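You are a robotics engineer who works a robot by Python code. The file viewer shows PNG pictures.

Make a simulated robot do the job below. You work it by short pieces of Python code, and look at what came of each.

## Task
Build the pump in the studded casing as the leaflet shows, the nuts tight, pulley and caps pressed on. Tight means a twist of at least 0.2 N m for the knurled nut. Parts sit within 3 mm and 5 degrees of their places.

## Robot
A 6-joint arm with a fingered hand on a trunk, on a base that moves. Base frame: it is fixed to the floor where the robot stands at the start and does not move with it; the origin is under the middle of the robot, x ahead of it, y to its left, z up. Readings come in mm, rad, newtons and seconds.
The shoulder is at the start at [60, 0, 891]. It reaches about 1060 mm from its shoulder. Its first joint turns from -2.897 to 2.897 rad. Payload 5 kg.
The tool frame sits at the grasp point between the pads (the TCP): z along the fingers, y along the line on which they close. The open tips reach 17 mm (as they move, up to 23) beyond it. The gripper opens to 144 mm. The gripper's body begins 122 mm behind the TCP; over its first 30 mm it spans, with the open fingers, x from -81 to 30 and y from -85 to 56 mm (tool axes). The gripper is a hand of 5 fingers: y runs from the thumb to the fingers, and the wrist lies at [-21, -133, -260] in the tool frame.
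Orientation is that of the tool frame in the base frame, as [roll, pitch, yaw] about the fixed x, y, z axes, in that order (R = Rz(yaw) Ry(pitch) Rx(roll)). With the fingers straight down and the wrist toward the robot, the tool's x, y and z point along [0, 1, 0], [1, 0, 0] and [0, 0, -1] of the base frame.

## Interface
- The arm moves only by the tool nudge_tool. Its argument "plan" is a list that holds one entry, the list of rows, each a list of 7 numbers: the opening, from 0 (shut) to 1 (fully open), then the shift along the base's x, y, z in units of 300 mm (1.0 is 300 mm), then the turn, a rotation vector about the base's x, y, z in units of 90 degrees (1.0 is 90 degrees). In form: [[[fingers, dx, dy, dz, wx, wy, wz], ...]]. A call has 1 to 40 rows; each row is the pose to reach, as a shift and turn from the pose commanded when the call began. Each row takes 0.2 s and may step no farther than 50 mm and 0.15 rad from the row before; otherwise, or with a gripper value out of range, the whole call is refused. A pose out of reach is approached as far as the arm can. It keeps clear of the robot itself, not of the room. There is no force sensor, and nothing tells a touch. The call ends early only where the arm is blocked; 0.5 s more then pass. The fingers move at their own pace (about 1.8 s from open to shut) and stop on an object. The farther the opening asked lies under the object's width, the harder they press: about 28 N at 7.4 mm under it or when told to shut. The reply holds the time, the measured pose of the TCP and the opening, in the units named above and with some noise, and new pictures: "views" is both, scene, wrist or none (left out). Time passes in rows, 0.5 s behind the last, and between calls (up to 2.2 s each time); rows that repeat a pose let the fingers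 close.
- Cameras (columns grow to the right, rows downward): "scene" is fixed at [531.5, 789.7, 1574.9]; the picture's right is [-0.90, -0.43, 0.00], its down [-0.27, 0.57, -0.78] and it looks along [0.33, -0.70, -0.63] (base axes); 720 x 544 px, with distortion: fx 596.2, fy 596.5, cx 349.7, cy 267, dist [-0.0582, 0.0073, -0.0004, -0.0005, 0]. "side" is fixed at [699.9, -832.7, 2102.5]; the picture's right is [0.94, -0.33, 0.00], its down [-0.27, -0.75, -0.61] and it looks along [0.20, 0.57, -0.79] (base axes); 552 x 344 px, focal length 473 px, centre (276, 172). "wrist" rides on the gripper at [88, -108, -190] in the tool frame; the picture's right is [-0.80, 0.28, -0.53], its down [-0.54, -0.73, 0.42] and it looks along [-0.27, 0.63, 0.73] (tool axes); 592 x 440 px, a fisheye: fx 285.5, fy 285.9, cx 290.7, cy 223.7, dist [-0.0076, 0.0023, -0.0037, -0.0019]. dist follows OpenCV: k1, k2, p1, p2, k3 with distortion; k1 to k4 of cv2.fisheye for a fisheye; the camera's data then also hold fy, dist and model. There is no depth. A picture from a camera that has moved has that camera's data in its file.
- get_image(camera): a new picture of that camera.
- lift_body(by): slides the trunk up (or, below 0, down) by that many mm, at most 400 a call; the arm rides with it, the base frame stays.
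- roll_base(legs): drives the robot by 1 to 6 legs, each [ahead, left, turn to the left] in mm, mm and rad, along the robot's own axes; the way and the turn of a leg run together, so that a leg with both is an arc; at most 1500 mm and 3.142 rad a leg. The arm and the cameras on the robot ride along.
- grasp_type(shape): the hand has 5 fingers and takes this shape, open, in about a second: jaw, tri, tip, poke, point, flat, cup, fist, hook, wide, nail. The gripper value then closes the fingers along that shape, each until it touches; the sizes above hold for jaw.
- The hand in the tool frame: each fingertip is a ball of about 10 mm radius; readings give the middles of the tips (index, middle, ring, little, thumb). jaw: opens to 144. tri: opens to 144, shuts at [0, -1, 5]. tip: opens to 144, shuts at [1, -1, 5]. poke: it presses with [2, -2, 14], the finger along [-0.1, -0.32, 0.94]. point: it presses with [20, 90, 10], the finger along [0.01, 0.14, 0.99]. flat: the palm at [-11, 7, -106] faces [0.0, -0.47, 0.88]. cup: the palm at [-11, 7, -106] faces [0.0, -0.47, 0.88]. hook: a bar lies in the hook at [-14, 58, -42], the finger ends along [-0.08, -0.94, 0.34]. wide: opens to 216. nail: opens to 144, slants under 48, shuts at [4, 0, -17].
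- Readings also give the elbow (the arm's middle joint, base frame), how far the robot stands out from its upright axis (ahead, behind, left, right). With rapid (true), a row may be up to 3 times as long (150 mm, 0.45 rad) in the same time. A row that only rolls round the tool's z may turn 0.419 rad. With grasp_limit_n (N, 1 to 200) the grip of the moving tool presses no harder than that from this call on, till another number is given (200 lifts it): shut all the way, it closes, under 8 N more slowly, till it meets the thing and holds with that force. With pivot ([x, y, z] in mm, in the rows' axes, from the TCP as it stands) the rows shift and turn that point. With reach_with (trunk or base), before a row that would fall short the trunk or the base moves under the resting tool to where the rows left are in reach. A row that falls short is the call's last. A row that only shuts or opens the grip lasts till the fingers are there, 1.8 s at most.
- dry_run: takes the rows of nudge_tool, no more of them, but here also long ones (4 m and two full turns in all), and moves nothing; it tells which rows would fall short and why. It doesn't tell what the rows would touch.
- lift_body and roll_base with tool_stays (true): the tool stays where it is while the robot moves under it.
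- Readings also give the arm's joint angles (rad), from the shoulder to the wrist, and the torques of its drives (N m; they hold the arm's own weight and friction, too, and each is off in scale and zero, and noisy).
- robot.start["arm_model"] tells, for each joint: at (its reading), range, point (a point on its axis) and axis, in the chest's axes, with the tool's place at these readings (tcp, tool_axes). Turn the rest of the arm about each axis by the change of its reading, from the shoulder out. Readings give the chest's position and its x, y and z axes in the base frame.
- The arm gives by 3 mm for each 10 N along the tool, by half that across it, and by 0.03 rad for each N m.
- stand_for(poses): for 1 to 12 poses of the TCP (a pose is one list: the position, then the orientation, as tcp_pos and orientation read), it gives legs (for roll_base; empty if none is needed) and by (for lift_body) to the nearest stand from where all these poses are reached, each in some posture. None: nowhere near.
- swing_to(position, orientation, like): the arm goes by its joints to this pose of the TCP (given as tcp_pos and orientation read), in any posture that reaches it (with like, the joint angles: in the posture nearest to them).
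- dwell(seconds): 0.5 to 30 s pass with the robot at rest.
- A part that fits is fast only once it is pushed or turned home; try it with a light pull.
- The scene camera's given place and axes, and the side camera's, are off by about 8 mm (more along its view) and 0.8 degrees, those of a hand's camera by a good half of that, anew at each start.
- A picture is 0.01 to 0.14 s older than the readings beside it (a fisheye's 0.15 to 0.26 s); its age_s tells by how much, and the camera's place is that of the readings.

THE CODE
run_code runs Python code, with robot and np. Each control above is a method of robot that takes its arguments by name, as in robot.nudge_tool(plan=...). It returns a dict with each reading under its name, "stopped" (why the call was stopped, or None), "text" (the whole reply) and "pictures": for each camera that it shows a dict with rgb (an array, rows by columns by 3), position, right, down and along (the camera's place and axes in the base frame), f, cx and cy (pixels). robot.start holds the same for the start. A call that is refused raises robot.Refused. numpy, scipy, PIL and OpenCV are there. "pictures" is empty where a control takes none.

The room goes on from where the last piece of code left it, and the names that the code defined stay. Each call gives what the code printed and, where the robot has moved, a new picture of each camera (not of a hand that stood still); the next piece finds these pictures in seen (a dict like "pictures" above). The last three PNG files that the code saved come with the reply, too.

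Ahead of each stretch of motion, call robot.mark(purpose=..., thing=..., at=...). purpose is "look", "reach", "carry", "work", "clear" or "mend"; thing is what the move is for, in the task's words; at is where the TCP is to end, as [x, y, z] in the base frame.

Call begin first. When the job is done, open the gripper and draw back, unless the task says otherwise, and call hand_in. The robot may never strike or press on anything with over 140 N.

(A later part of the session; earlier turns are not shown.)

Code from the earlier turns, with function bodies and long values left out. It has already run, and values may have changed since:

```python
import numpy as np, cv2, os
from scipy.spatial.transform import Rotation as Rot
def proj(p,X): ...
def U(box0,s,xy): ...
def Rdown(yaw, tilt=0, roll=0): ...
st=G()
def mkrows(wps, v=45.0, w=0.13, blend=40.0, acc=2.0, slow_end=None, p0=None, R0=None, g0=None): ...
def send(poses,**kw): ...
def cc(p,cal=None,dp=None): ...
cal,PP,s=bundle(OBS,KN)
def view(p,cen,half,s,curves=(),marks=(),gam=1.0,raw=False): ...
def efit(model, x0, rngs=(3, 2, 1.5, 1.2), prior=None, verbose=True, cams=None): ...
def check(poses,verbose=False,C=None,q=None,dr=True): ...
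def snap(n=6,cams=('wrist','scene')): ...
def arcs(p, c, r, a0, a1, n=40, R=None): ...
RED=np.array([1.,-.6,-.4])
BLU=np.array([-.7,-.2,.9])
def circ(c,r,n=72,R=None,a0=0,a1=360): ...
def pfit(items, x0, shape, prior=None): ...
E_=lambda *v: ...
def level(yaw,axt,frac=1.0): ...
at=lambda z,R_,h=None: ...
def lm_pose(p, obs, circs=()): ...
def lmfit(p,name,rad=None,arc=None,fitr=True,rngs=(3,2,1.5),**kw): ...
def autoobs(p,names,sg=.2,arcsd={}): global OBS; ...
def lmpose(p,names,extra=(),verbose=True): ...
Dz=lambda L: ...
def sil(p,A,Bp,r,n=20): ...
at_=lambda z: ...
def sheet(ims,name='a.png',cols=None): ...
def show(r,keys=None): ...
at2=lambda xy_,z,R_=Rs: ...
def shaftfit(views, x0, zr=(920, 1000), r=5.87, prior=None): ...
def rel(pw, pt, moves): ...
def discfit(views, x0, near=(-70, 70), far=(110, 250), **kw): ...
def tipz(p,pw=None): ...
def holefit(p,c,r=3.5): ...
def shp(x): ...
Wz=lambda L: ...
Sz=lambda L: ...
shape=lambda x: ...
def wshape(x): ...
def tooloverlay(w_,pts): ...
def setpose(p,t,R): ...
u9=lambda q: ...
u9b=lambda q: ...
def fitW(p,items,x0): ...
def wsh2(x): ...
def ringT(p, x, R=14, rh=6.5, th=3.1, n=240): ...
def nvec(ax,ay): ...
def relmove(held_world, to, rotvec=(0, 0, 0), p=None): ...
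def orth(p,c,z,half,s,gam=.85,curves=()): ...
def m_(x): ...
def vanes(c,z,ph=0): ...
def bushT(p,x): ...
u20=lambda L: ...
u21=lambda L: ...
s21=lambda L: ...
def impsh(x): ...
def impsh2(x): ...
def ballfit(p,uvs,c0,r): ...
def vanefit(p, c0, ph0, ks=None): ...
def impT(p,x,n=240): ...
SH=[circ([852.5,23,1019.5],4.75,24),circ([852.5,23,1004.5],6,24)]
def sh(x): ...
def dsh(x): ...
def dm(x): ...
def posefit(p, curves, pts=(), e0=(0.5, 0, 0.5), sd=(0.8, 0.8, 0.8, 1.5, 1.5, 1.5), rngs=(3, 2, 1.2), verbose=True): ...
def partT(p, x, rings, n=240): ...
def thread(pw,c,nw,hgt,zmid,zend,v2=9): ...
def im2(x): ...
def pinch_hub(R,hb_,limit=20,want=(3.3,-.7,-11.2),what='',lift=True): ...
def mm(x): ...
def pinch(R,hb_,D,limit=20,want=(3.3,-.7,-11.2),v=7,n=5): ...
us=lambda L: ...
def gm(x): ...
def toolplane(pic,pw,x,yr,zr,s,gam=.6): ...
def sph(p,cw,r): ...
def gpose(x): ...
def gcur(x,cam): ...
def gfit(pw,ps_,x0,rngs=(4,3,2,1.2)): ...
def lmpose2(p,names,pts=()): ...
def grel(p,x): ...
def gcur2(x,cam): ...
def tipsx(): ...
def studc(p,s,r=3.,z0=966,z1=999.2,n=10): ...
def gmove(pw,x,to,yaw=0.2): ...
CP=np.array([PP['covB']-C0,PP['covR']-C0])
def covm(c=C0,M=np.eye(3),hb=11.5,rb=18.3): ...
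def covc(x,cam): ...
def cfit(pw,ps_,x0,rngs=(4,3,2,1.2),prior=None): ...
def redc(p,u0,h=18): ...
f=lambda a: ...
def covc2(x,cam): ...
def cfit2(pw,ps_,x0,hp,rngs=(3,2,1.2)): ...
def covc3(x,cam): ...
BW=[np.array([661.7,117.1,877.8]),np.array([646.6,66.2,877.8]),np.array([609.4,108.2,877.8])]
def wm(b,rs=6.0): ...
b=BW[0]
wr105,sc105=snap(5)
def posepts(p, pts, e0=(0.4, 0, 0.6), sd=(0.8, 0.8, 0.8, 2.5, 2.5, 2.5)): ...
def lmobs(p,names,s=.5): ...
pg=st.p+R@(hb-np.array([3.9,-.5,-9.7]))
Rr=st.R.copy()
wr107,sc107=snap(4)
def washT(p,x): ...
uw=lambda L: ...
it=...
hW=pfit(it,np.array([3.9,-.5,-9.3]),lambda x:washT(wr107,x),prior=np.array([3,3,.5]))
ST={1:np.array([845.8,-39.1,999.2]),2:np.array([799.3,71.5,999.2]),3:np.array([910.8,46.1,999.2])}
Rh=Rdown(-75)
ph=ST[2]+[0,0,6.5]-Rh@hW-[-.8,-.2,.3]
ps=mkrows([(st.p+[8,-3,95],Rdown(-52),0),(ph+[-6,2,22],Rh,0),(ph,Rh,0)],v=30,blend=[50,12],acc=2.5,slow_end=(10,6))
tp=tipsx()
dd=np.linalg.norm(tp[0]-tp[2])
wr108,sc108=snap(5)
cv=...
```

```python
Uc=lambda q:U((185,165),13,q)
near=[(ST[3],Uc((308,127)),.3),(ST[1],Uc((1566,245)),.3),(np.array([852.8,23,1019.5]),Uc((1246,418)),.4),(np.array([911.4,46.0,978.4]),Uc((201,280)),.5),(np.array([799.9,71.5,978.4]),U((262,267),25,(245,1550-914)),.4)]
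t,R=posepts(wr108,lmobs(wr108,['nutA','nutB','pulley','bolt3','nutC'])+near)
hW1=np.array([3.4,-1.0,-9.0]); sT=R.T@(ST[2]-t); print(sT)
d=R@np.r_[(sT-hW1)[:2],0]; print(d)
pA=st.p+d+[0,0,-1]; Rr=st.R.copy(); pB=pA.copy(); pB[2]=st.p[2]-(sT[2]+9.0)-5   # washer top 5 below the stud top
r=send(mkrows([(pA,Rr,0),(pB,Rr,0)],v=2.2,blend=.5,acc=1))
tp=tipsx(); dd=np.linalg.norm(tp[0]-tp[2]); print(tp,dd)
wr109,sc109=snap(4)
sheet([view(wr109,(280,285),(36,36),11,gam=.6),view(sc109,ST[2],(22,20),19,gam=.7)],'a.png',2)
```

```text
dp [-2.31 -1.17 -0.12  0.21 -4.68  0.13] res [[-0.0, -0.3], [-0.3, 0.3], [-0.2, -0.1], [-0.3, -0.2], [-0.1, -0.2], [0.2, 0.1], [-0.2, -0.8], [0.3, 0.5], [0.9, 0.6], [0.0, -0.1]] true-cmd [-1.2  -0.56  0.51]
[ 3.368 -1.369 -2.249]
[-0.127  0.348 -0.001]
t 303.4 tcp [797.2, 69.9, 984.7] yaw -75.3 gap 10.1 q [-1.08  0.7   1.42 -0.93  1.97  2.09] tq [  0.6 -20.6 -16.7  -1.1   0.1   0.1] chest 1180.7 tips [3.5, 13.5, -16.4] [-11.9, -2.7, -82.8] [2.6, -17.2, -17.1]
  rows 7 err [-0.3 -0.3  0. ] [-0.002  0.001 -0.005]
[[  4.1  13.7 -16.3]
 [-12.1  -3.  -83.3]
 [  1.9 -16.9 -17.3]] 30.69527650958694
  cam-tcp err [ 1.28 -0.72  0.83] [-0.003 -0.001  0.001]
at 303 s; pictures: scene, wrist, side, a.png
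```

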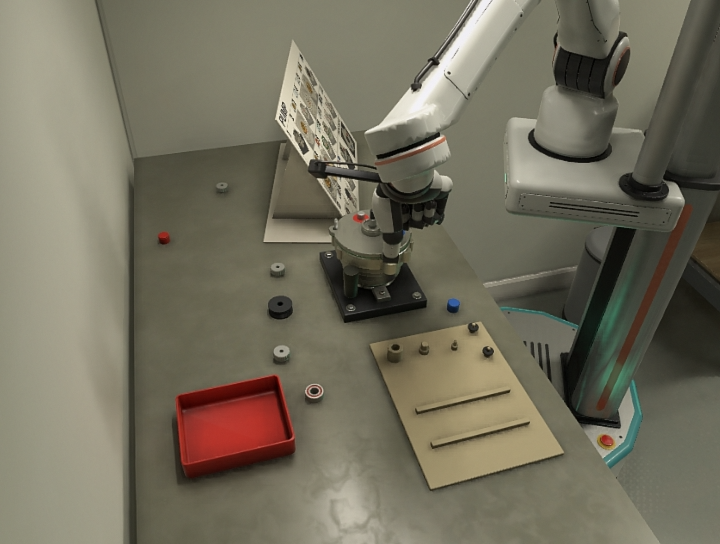

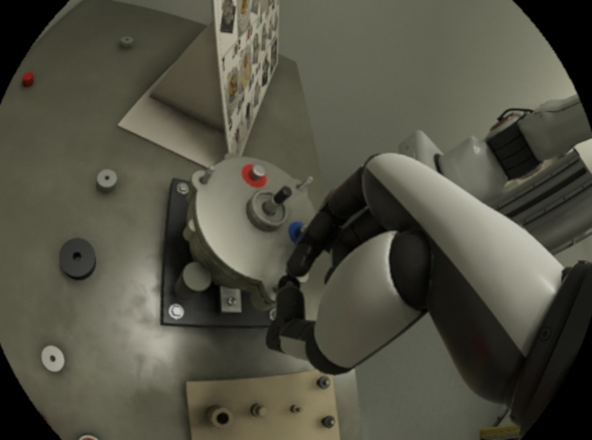

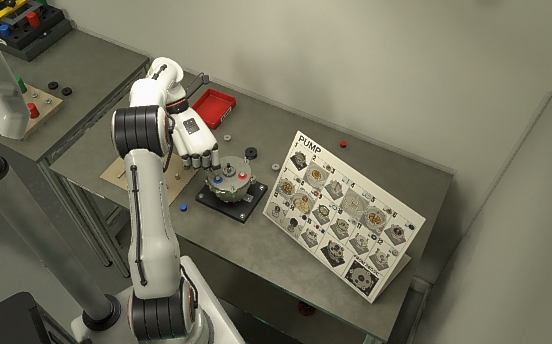

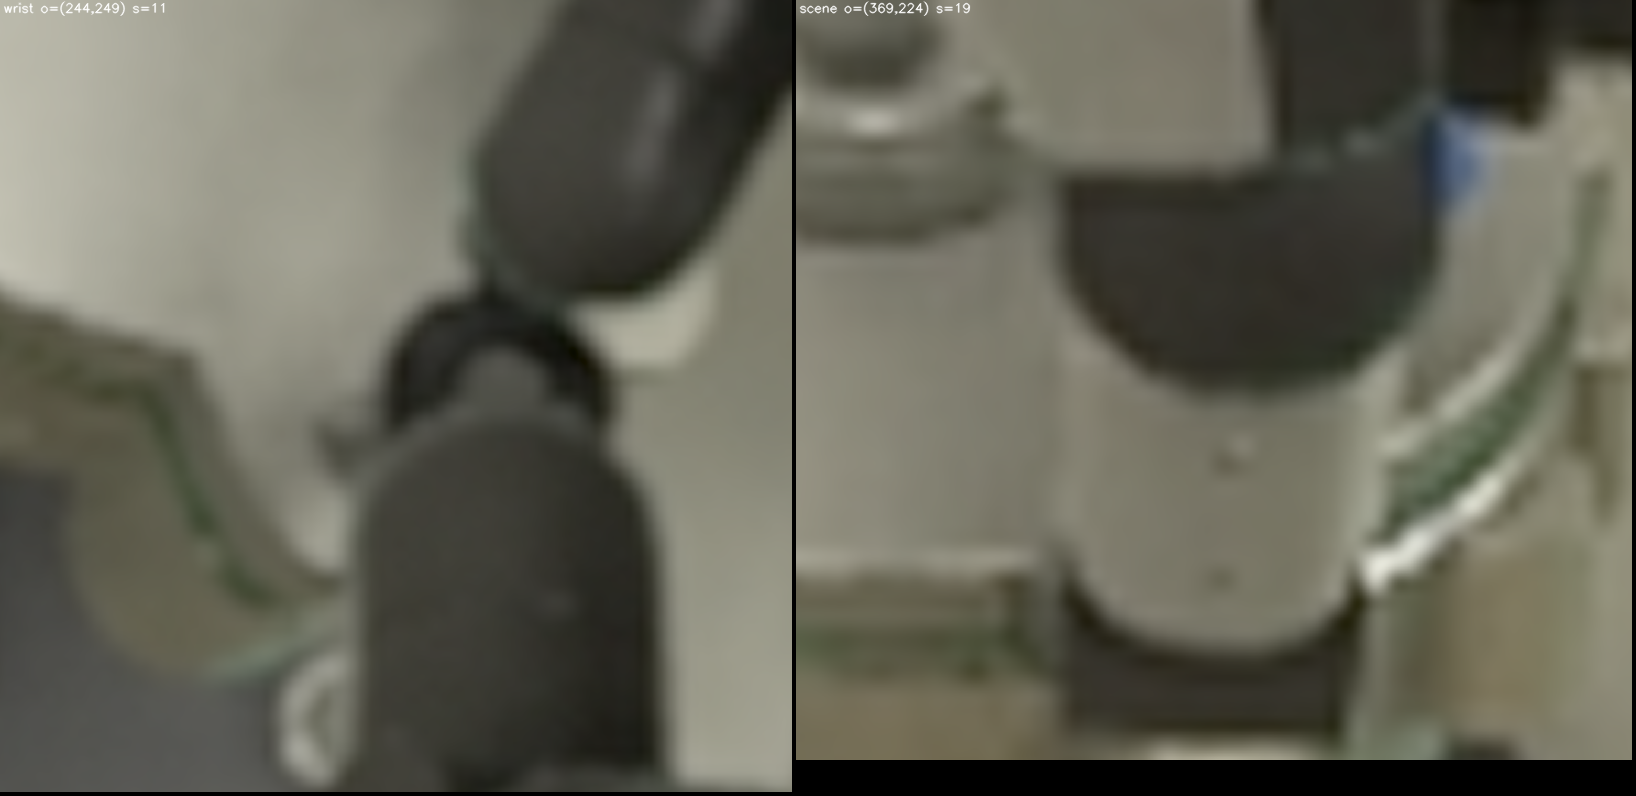

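```python
cov0=np.array([853.3,23.0,978.4]); MC=Rot.from_euler('z',-95.3,degrees=True).as_matrix()
def covcal(p,arcs_=((30,95),(130,200)),red=(30,250),blue=None,far=('nutA','nutB','pulley','bolt3'),e0=(-.3,0,.5)):
    cur=[(circ(cov0,66,24,MC,*a),{}) for a in arcs_]
    if red: cur.append((circ(cov0+MC@CP[1],14,24,MC,*red),dict(wv=RED)))
    if blue: cur.append((circ(cov0+MC@CP[0],14,24,MC,*blue),dict(wv=BLU)))
    p.pop('dp',None)
    return posefit(p,cur,pts=[(X,uv) for X,uv,_ in lmobs(p,far)],e0=e0,sd=(.8,.8,.8,2.5,2.5,2.5),rngs=(4,3,2,1.2))
xc=efit(lambda x:[dict(p=wr108,P=circ([x[0],x[1],978.4],66,24,MC,*a)) for a in ((20,95),(130,200))]+[dict(p=wr108,P=circ(np.r_[x[:2],978.4]+Rot.from_euler('z',x[2],degrees=True).apply(CP[1]),14,24,MC,30,250),wv=RED),dict(p=sc108,P=circ(np.r_[x[:2],978.4]+Rot.from_euler('z',x[2],degrees=True).apply(CP[1]),14,14,MC,80,230),wv=RED),dict(p=sc105,P=circ(np.r_[x[:2],978.4]+Rot.from_euler('z',x[2],degrees=True).apply(CP[0]),14,24,MC,60,310),wv=BLU)],[853.3,23,-95.3],(3,2,1.2))
cov0[:2]=xc[:2]; MC=Rot.from_euler('z',xc[2],degrees=True).as_matrix()
t,R=covcal(wr109); print(R.T@(ST[2]-t))
sheet([view(wr109,(286,283),(20,18),22,[circ(ST[2],2.6,24)]+studc(wr109,ST[2],z0=978.4)+washT(wr109,hW1)[:2],gam=.45),view(wr109,(286,283),(20,18),22,gam=.45)],'a.png',2)
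```

```text
fit [852.82  22.49 -94.6 ] +- [0.28 0.19 0.51] n [24, 24, 23, 14, 24] med 0.268
dp [-2.19 -0.41  0.94 -1.91 -3.78 -0.39] true-cmd [-0.9  -1.14  1.76] n [24, 24, 22] med 0.65
[  3.298  -1.578 -12.75 ]
at 303 s; pictures: a.png
```

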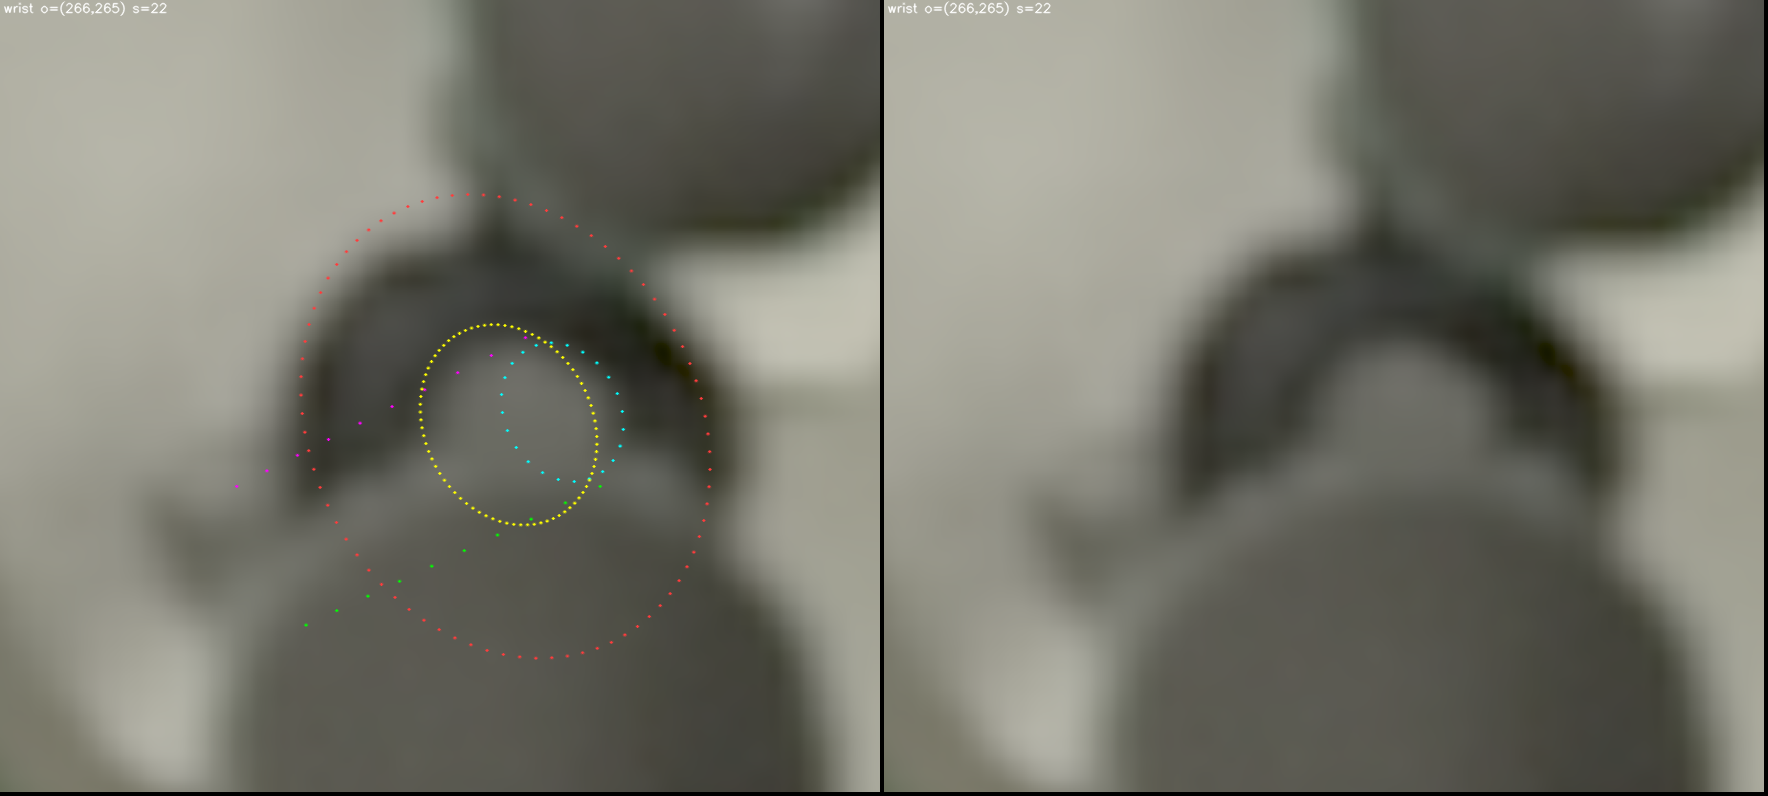

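```python
pL=st.p.copy(); pL[2]=976.5; Rr=st.R.copy()
ps=mkrows([(pL,Rr,0)],v=4,acc=1)+[(pL,Rr,22)]*2
r=send(ps)
def gowasher(b,yaw,mid):
    global pg,ph
    Rg=Rdown(yaw); pg=np.r_[b[:2],874.0-5.9]-Rg@np.array([3.8,-.7,0])-[-1.0,-.3,0]; ph=pg+[0,0,17]
    robot.mark(purpose="reach",thing="black washer",at=list(pg))
    ps=mkrows([(st.p+[0,0,48],None,24)]+mid+[(ph+[6,-2,70],Rg,25),(ph,Rg,25)],v=40,blend=[12]+[40]*len(mid)+[30],slow_end=(12,10),acc=2.5)
    check(ps); print(np.array([p for p,_,_ in ps]).round(0).tolist())
    return send(ps+[ps[-1]],grasp_limit_n=20)
b=BW[2]
r=gowasher(b,-20,[((715,90,1015),Rdown(-50),25)])
wr110,sc110=snap(5)
sheet([view(wr110,b,(40,36),11,wm(b,5),gam=.7),view(sc110,ST[2]-[0,0,12],(22,20),19,[circ(np.r_[ST[2][:2],981.2],8.8,40)],gam=.8)],'a.png',2)
```

```text
t 305.8 tcp [798.2, 70.4, 977.9] yaw -75.2 gap 21.8 q [-1.08  0.71  1.42 -0.92  1.95  2.1 ] tq [  0.3 -20.8 -15.5  -0.9   0.7   0. ] chest 1180.7 tips [2.8, 21.0, -16.1] [-12.6, -5.9, -68.0] [2.7, -22.1, -18.1]
  rows 6 err [0.7 0.2 1.4] [-0.002 -0.    -0.003]
n 15 min clear [304 155 268] max dq 0.09 min|q6| 1.4 q end [-1.53  0.71  0.    1.7  -0.98  1.4   2.09]
every row is in reach
[[797.0, 70.0, 984.0], [797.0, 70.0, 1007.0], [781.0, 74.0, 1023.0], [758.0, 80.0, 1020.0], [734.0, 85.0, 1016.0], [711.0, 90.0, 1009.0], [687.0, 94.0, 998.0], [663.0, 97.0, 984.0], [640.0, 100.0, 969.0], [618.0, 103.0, 944.0], [613.0, 104.0, 919.0], [611.0, 104.0, 903.0], [610.0, 104.0, 893.0], [610.0, 105.0, 887.0], [610.0, 105.0, 885.0]]
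t 309.2 tcp [610.1, 104.4, 884.4] yaw -20.2 gap 24.0 q [-1.53  0.7   1.7  -0.98  1.41  2.09] tq [  0.4 -20.  -13.9  -1.2   0.6   0. ] chest 1178.7 tips [4.2, 21.4, -16.0] [-12.7, -5.3, -66.5] [2.2, -24.2, -18.2]
  rows 16 err [ 0.3 -0.3 -0.7] [-0.001 -0.    -0.004]
  cam-tcp err [-0.49 -0.53  1.4 ] [-0.003 -0.    -0.001]
at 309 s; pictures: scene, wrist, side, a.png
```

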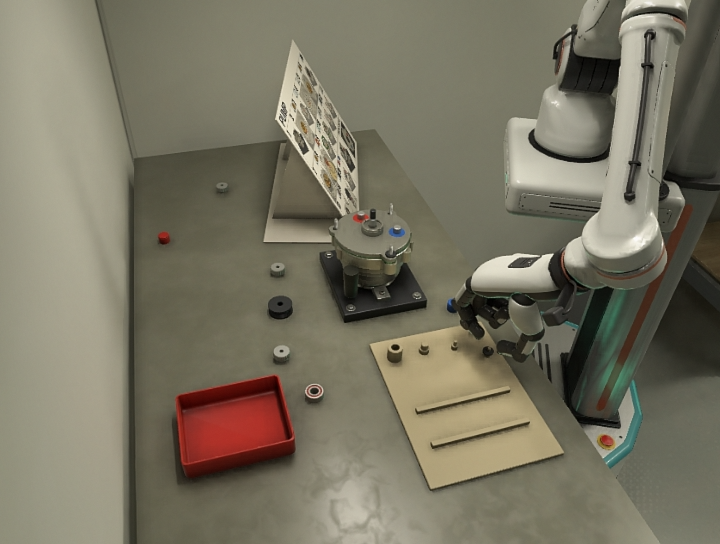

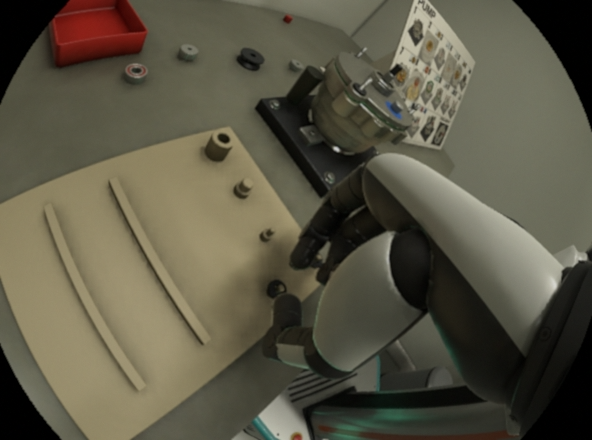

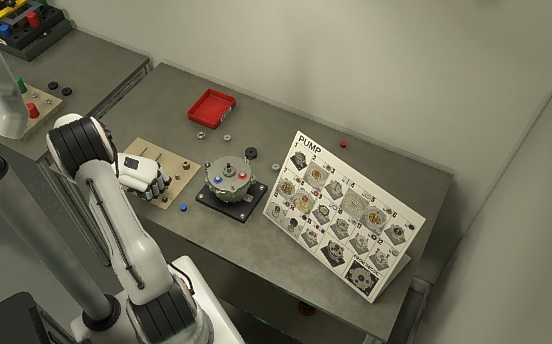

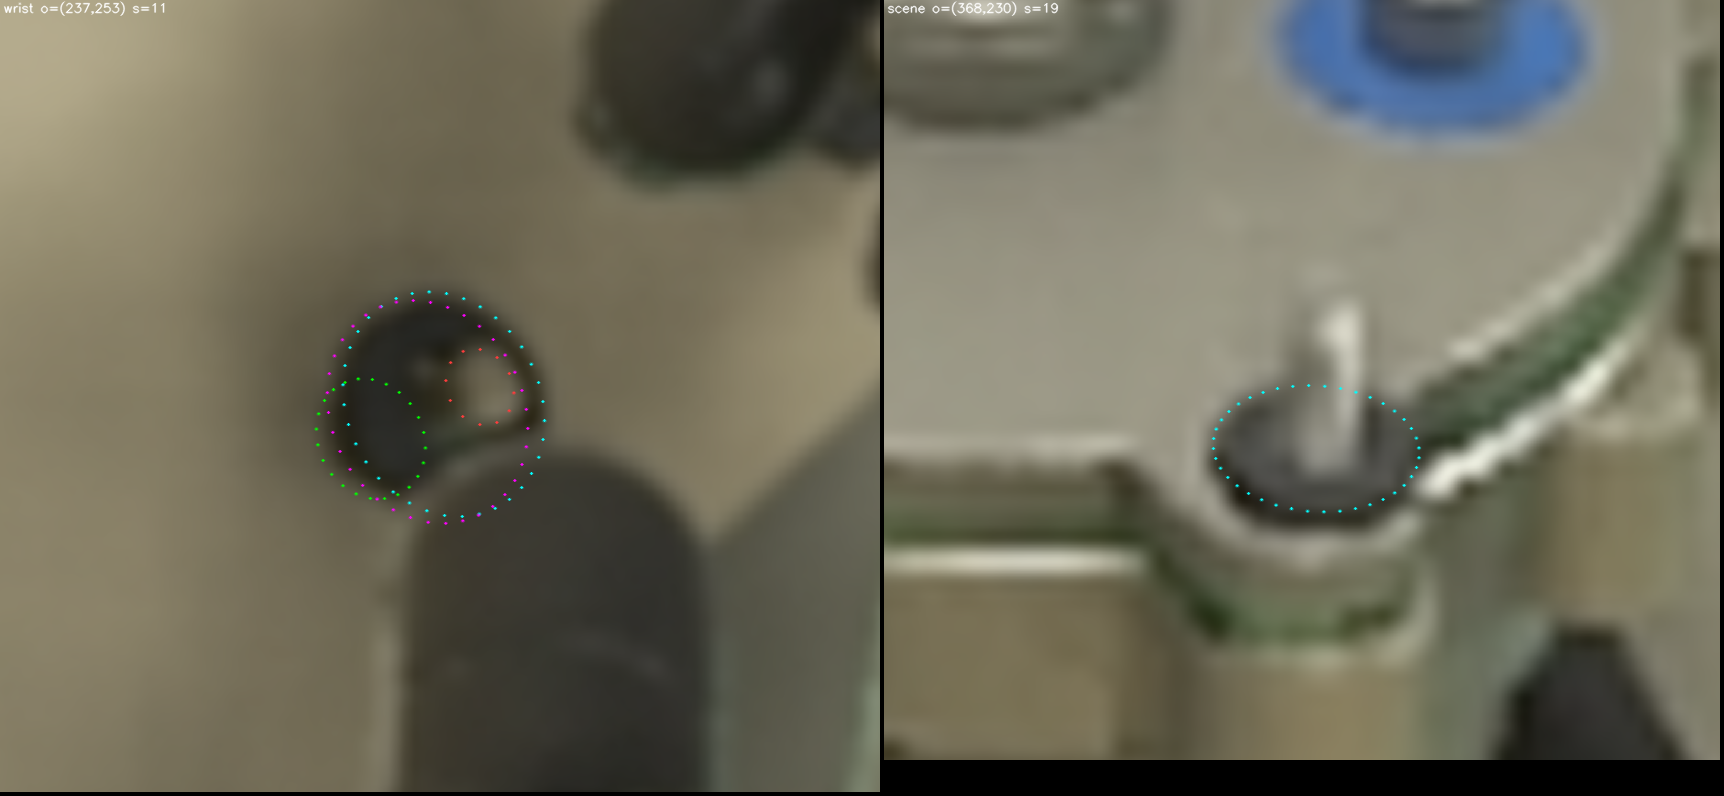

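```python
def pegtop(p,X,r):
    x=efit(lambda x:[dict(p=p,P=arcs(p,[x[0],x[1],X[2]],r,-100,100,20),pol=0)],X[:2],(2,1.5,1),verbose=False); return proj(cc(p),[x[0],x[1],X[2]])[0]
pA_=np.r_[BW[0][:2],883]
sheet([view(wr110,pA_,10,25,[circ(pA_,3,20)],gam=.8),view(wr110,PP['wpeg'],12,21,[circ(PP['wpeg'],5.8,20)],gam=.8),view(wr110,np.r_[b[:2],883],10,25,[circ(np.r_[b[:2],883],3,20)],gam=.6)],'a.png')
```

```text
at 309 s; pictures: a.png
```

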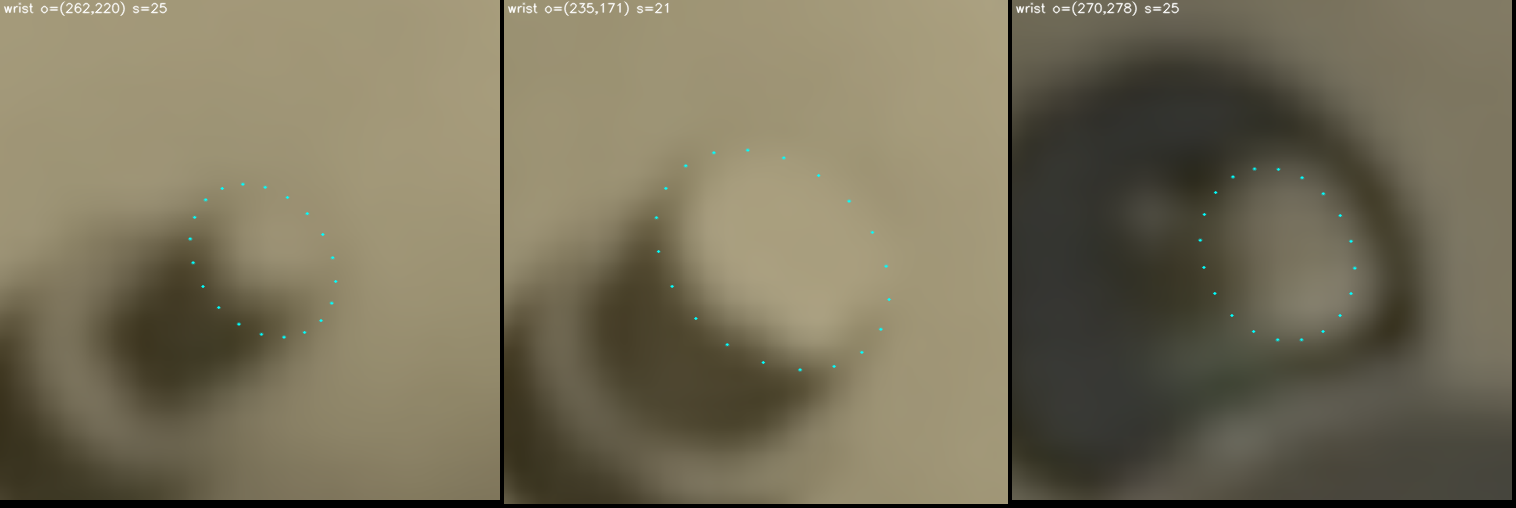

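```python
t,R=posepts(wr110,lmobs(wr110,['nutA','pulley','bear'],.8)+[(pA_,U((262,220),25,(277,240)),.4),(PP['wpeg'],U((235,171),21,(280,246)),.3),(np.r_[b[:2],883],U((270,278),25,(288,256)),.3)],e0=(-.3,0,.5))
hb=R.T@(b-t); print(hb)
tp=tipsx()
sheet([view(wr110,b,(22,22),18,wm(b,5),gam=.6),view(sc110,b+[0,0,15],(28,24),16,[sph(sc110,t+R@tp[0],9.3),sph(sc110,t+R@tp[2],10)]+wm(b,5),gam=.8)],'a.png',2)
```

```text
dp [-0.    0.26 -0.91  1.06 -2.09 -1.25] res [[0.1, -0.6], [0.1, -0.6], [0.8, -0.8], [0.1, 0.5], [-0.1, 0.3], [-0.1, -0.3]] true-cmd [-0.49 -0.27  0.49]
[ 3.599 -1.196  7.786]
at 309 s; pictures: scene, wrist, side, a.png
```

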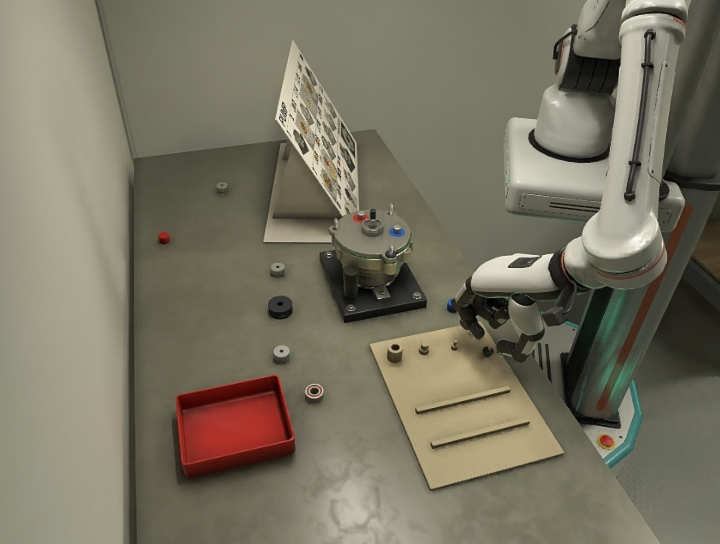

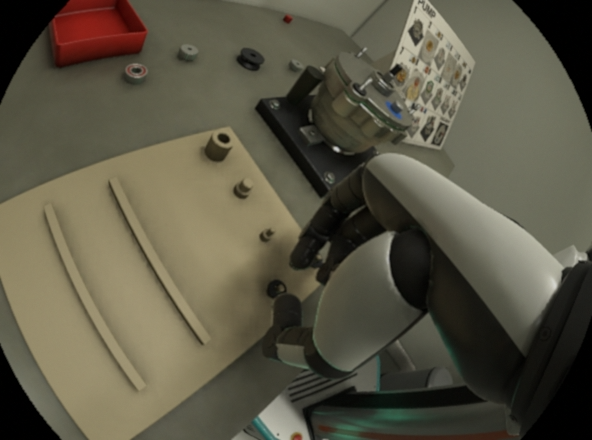

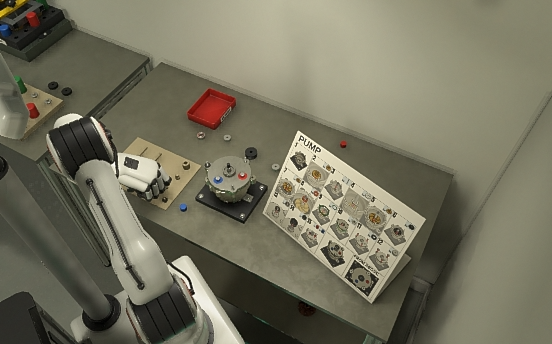

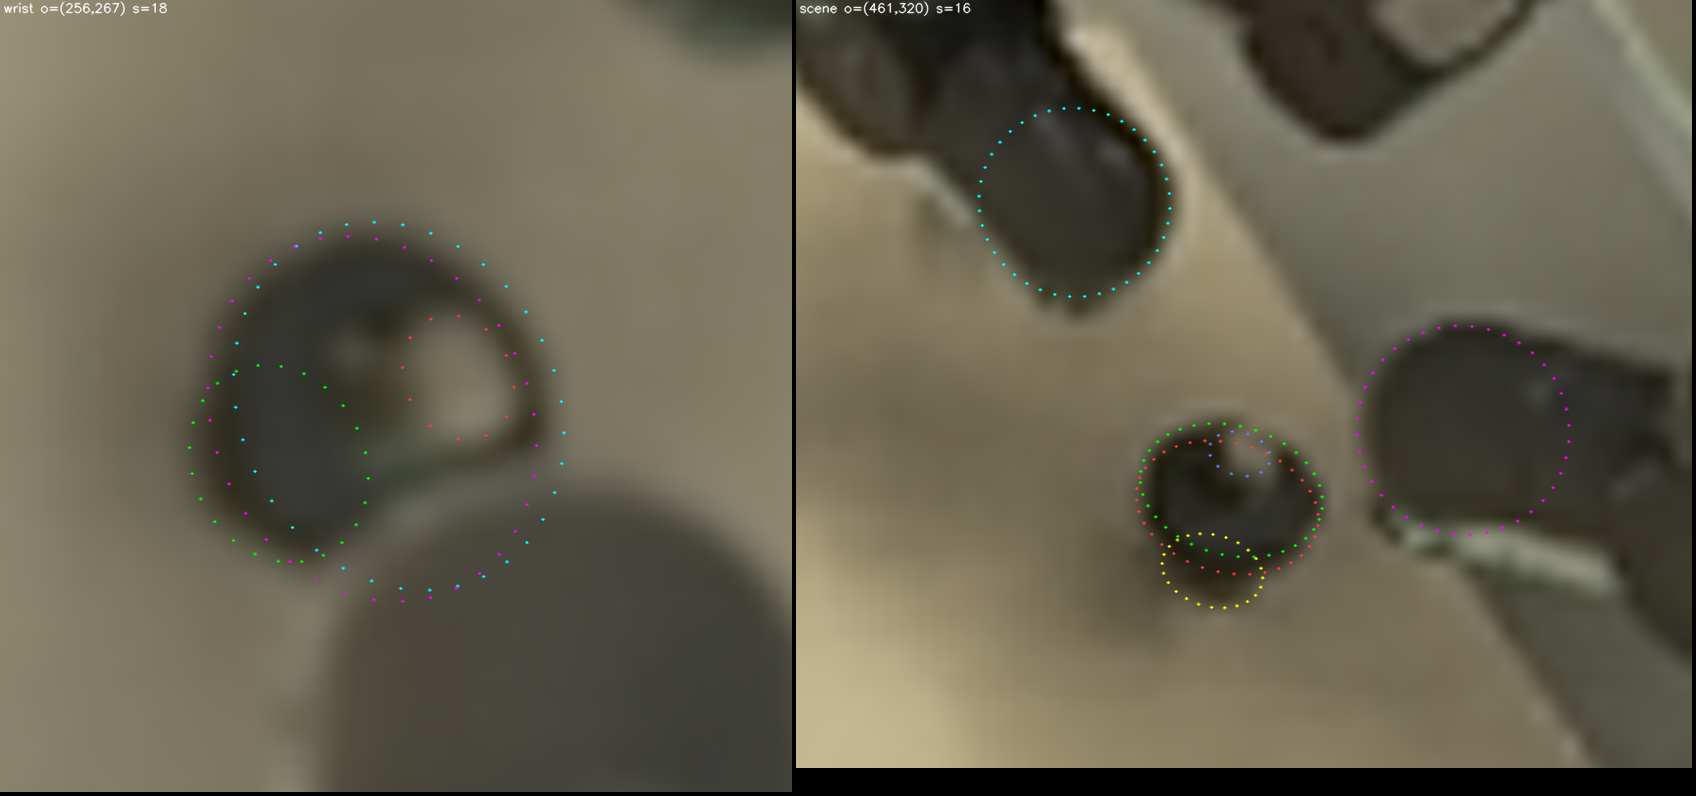

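```python
def pickwasher(hb,R,dest):
    global pg
    pg=st.p+R@(hb-np.array([3.9,-.6,-9.7])); Rr=st.R.copy()
    ps=mkrows([(pg,Rr,23)],v=6,acc=1.2)+[(pg,Rr,17)]+[(pg,Rr,0)]*6
    r=send(ps,grasp_limit_n=7)
    tp=tipsx(); dd=np.linalg.norm(tp[0]-tp[2]); print(tp,dd)
    if 27<dd<34:
        robot.mark(purpose="carry",thing="black washer",at=list(dest))
        r=send(mkrows([(pg+[0,0,14],Rr,0)],v=2.8,acc=1.2))
        tp=tipsx(); dd=np.linalg.norm(tp[0]-tp[2]); print(tp,dd)
pickwasher(hb,R,[910.8,46,977])
wr111,sc111=snap(4)
sheet([view(wr111,(290,282),(30,30),13,washT(wr111,hW1),gam=.6),view(sc111,b+[0,0,10],(22,20),19,gam=.7)],'a.png',2)
```

```text
t 313.3 tcp [609.3, 103.4, 870.1] yaw -20.2 gap 8.6 q [-1.53  0.73  1.7  -0.97  1.38  2.12] tq [ -0.4 -19.8 -13.9  -1.2   0.6   0. ] chest 1178.7 tips [5.3, 15.0, -14.8] [-11.7, -4.0, -83.5] [2.9, -17.3, -18.1]
  rows 12 err [ 0.2 -1.2  2.5] [-0.001 -0.    -0.004]
[[  4.5  14.2 -15.4]
 [-11.4  -3.4 -83.4]
 [  3.1 -16.2 -18.4]] 30.579731849707247
t 315.0 tcp [608.8, 105.5, 881.7] yaw -20.2 gap 8.5 q [-1.53  0.71  1.7  -0.97  1.4   2.09] tq [ -0.5 -19.7 -14.4  -1.3   0.7  -0. ] chest 1178.7 tips [5.3, 15.0, -14.8] [-12.6, -3.6, -83.0] [2.9, -17.3, -18.1]
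  rows 7 err [-0.3  0.9  0.1] [-0.001  0.001 -0.004]
[[  4.5  14.2 -15.4]
 [-12.4  -3.1 -83.4]
 [  3.1 -16.2 -18.4]] 30.579731849707247
  cam-tcp err [-1.21  1.02  0.98] [-0.001  0.    -0.003]
at 315 s; pictures: scene, wrist, side, a.png
```

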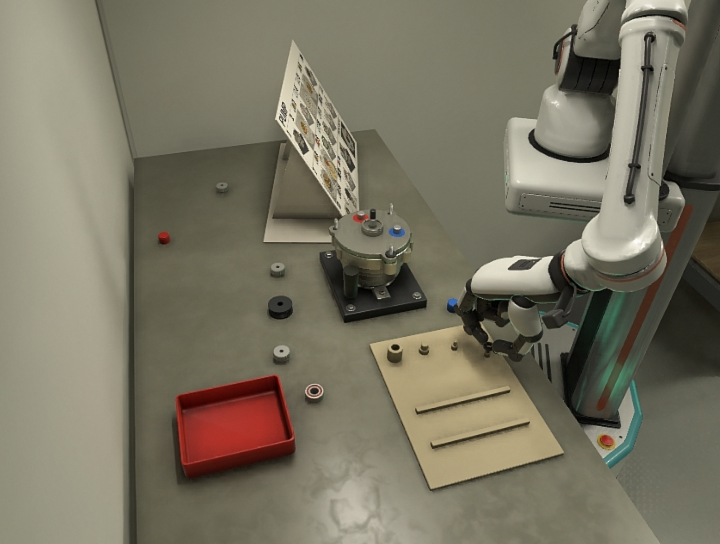

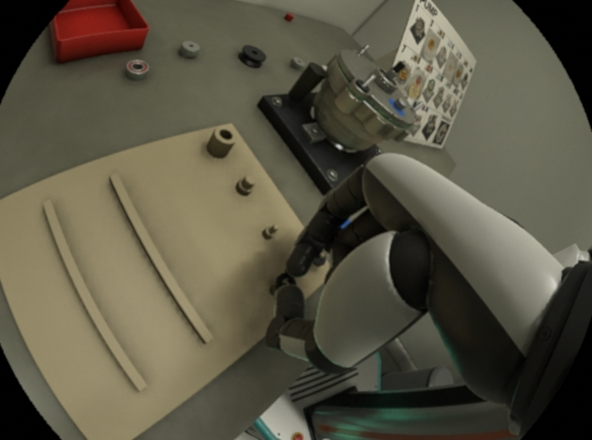

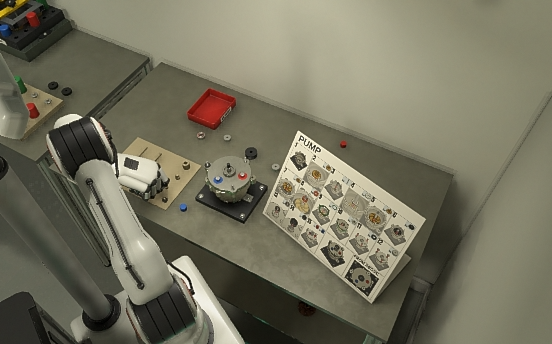

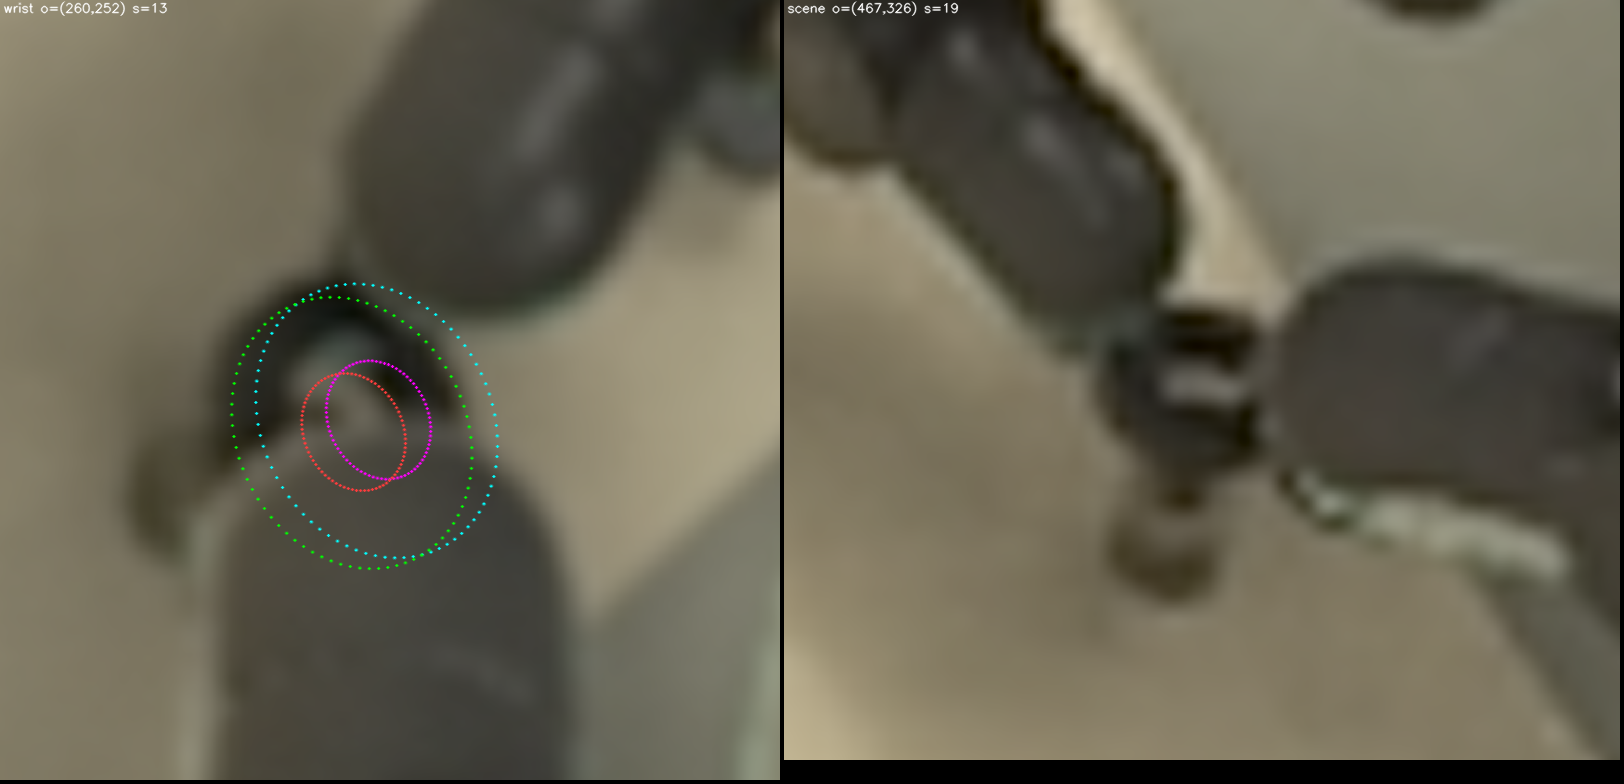

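```python
hW2=np.array([5.2,-.5,-8.8]); Rh=Rdown(-25)
ph=ST[3]+[0,0,6.5]-Rh@hW2-[.3,-.2,.5]
ps=mkrows([(st.p+[15,3,130],Rdown(-21),0),((800,105,1034),Rh,0),(ph+[-2,4,36],Rh,0),(ph,Rh,0)],v=32,blend=[60,50,18],acc=2.5,slow_end=(10,6))
check(ps); print(np.array([p for p,_,_ in ps]).round(0).tolist())
r=send(ps+[ps[-1]])
tp=tipsx(); dd=np.linalg.norm(tp[0]-tp[2]); print(tp,dd)
wr112,sc112=snap(5)
lmpose(wr112,['nutA','nutB','pulley','bolt3','bolt1'])
sheet([view(wr112,(280,285),(36,36),11,washT(wr112,hW2)+studc(wr112,ST[3],z0=978)+[circ(ST[3],3,14)],gam=.6),view(sc112,ST[3],(22,20),19,washT(wr112,hW2)+studc(sc112,ST[3],z0=978),gam=.7)],'a.png',2)
```

```text
n 20 min clear [216  54 292] max dq 0.06 min|q6| 1.29 q end [-0.96  0.43  0.    1.82 -1.1   1.29  1.72]
every row is in reach
[[610.0, 105.0, 888.0], [612.0, 105.0, 906.0], [615.0, 106.0, 935.0], [620.0, 107.0, 966.0], [633.0, 107.0, 993.0], [657.0, 107.0, 1012.0], [687.0, 107.0, 1020.0], [717.0, 106.0, 1023.0], [748.0, 106.0, 1027.0], [778.0, 103.0, 1031.0], [808.0, 96.0, 1033.0], [837.0, 84.0, 1033.0], [863.0, 70.0, 1033.0], [889.0, 55.0, 1033.0], [905.0, 46.0, 1026.0], [908.0, 43.0, 1014.0], [908.0, 42.0, 1006.0], [909.0, 42.0, 1001.0], [909.0, 42.0, 998.0], [909.0, 41.0, 996.0]]
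t 319.3 tcp [909.9, 40.5, 996.9] yaw -25.1 gap 9.3 q [-0.96  0.43  1.82 -1.1   1.29  1.72] tq [ -0.6 -17.7 -16.8  -1.7   0.2   0.1] chest 1180.2 tips [5.3, 14.2, -16.2] [-12.6, -3.6, -83.0] [3.6, -17.3, -16.9]
  rows 21 err [ 1.1 -0.9  0.5] [-0.     0.002 -0.003]
[[  5.2  14.4 -16.6]
 [-11.8  -3.1 -83.6]
 [  3.8 -17.  -17.6]] 31.44709843530878
  cam-tcp err [0.94 0.15 1.64] [0.001 0.002 0.001]
dp [ 0.29 -1.   -0.89 -0.59  0.02 -1.33] res [ 0.   0.2 -0.1  0.1  0.3 -1.5 -0.  -0.2 -0.   0.1] true-cmd [ 1.23 -0.85  0.76]
at 319 s; pictures: scene, wrist, side, a.png
```

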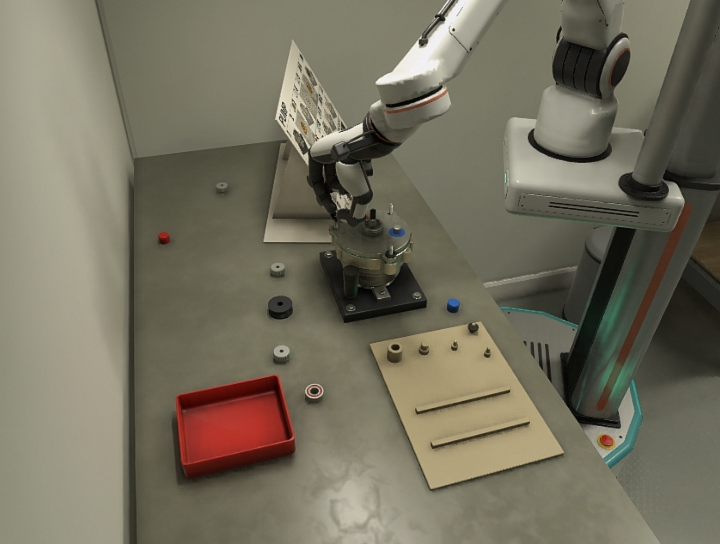

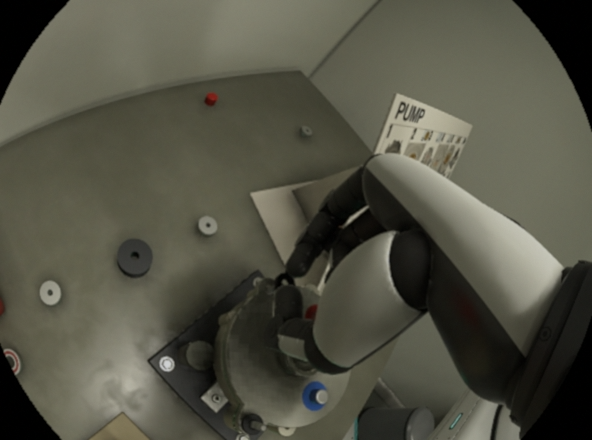

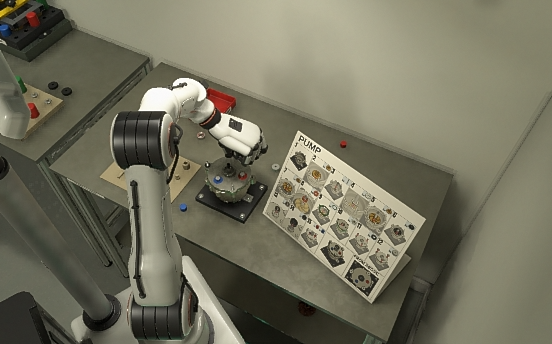

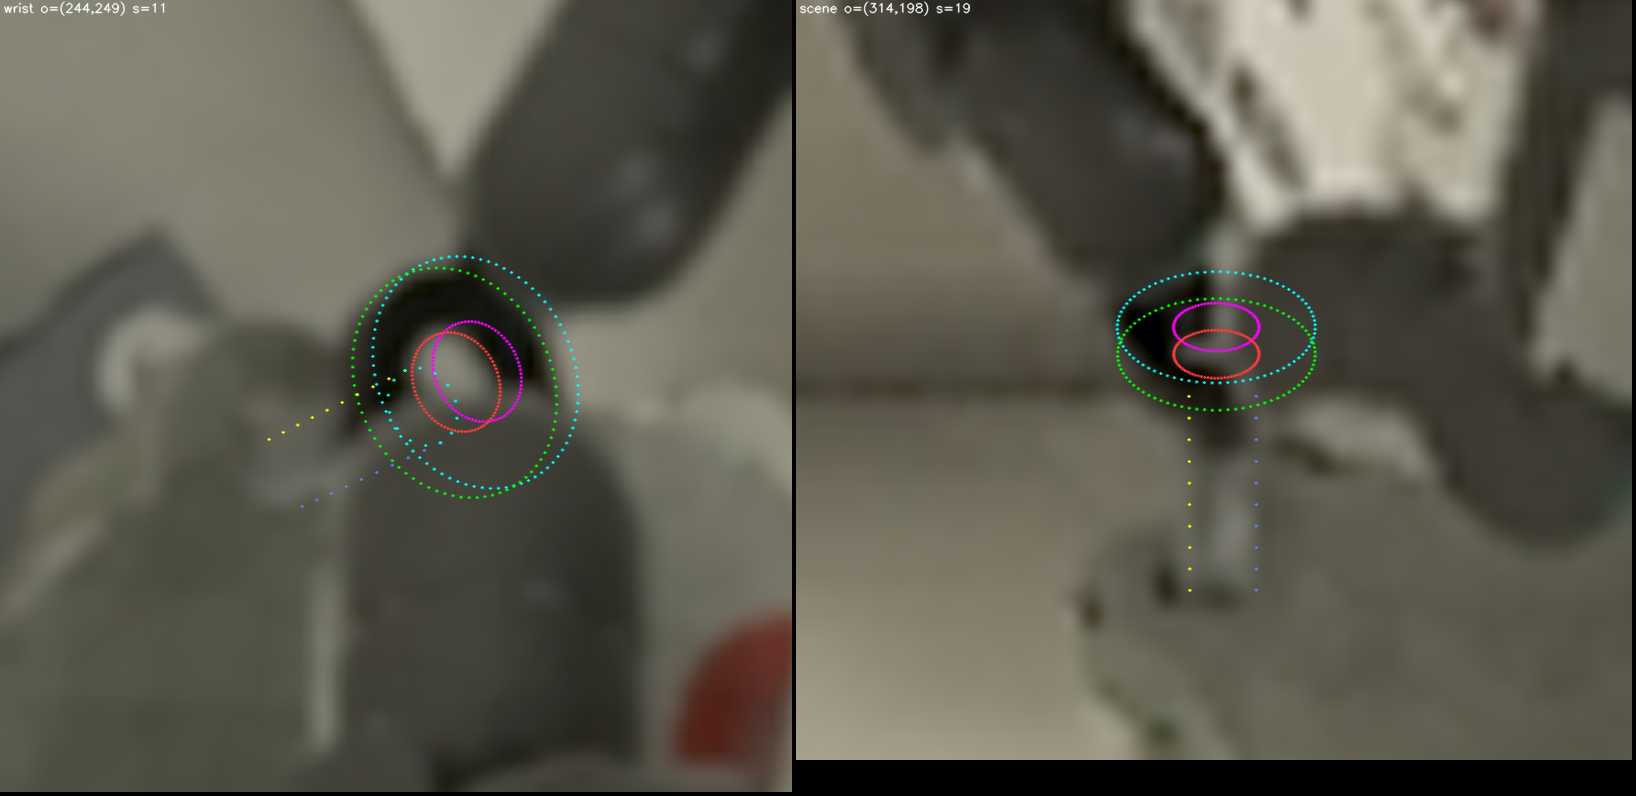

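```python
t,R=covcal(wr112,arcs_=((130,215),(240,300)),red=None,blue=(0,360),far=('nutA','nutB','bolt3'),e0=(.5,-.3,.5))
sheet([view(wr112,(282,283),(20,18),22,washT(wr112,hW2)[:2]+studc(wr112,ST[3],z0=978.4)+[circ(np.r_[ST[3][:2],978.4],4,20)],gam=.45),view(wr112,(282,283),(20,18),22,gam=.45),view(sc112,ST[3]+[0,0,2],(13,13),33,gam=.5),view(wr112,(275,370),(70,65),6,covm(cov0,MC,11.8,18.7),gam=.7)],'a.png',2)
print(R.T@(ST[3]-t))
```

```text
dp [-0.07  0.19  1.27 -7.93  3.66 -3.15] true-cmd [0.86 0.34 2.92] n [19, 22, 21] med 0.92
[ 4.469 -0.789  0.078]
at 319 s; pictures: a.png
```

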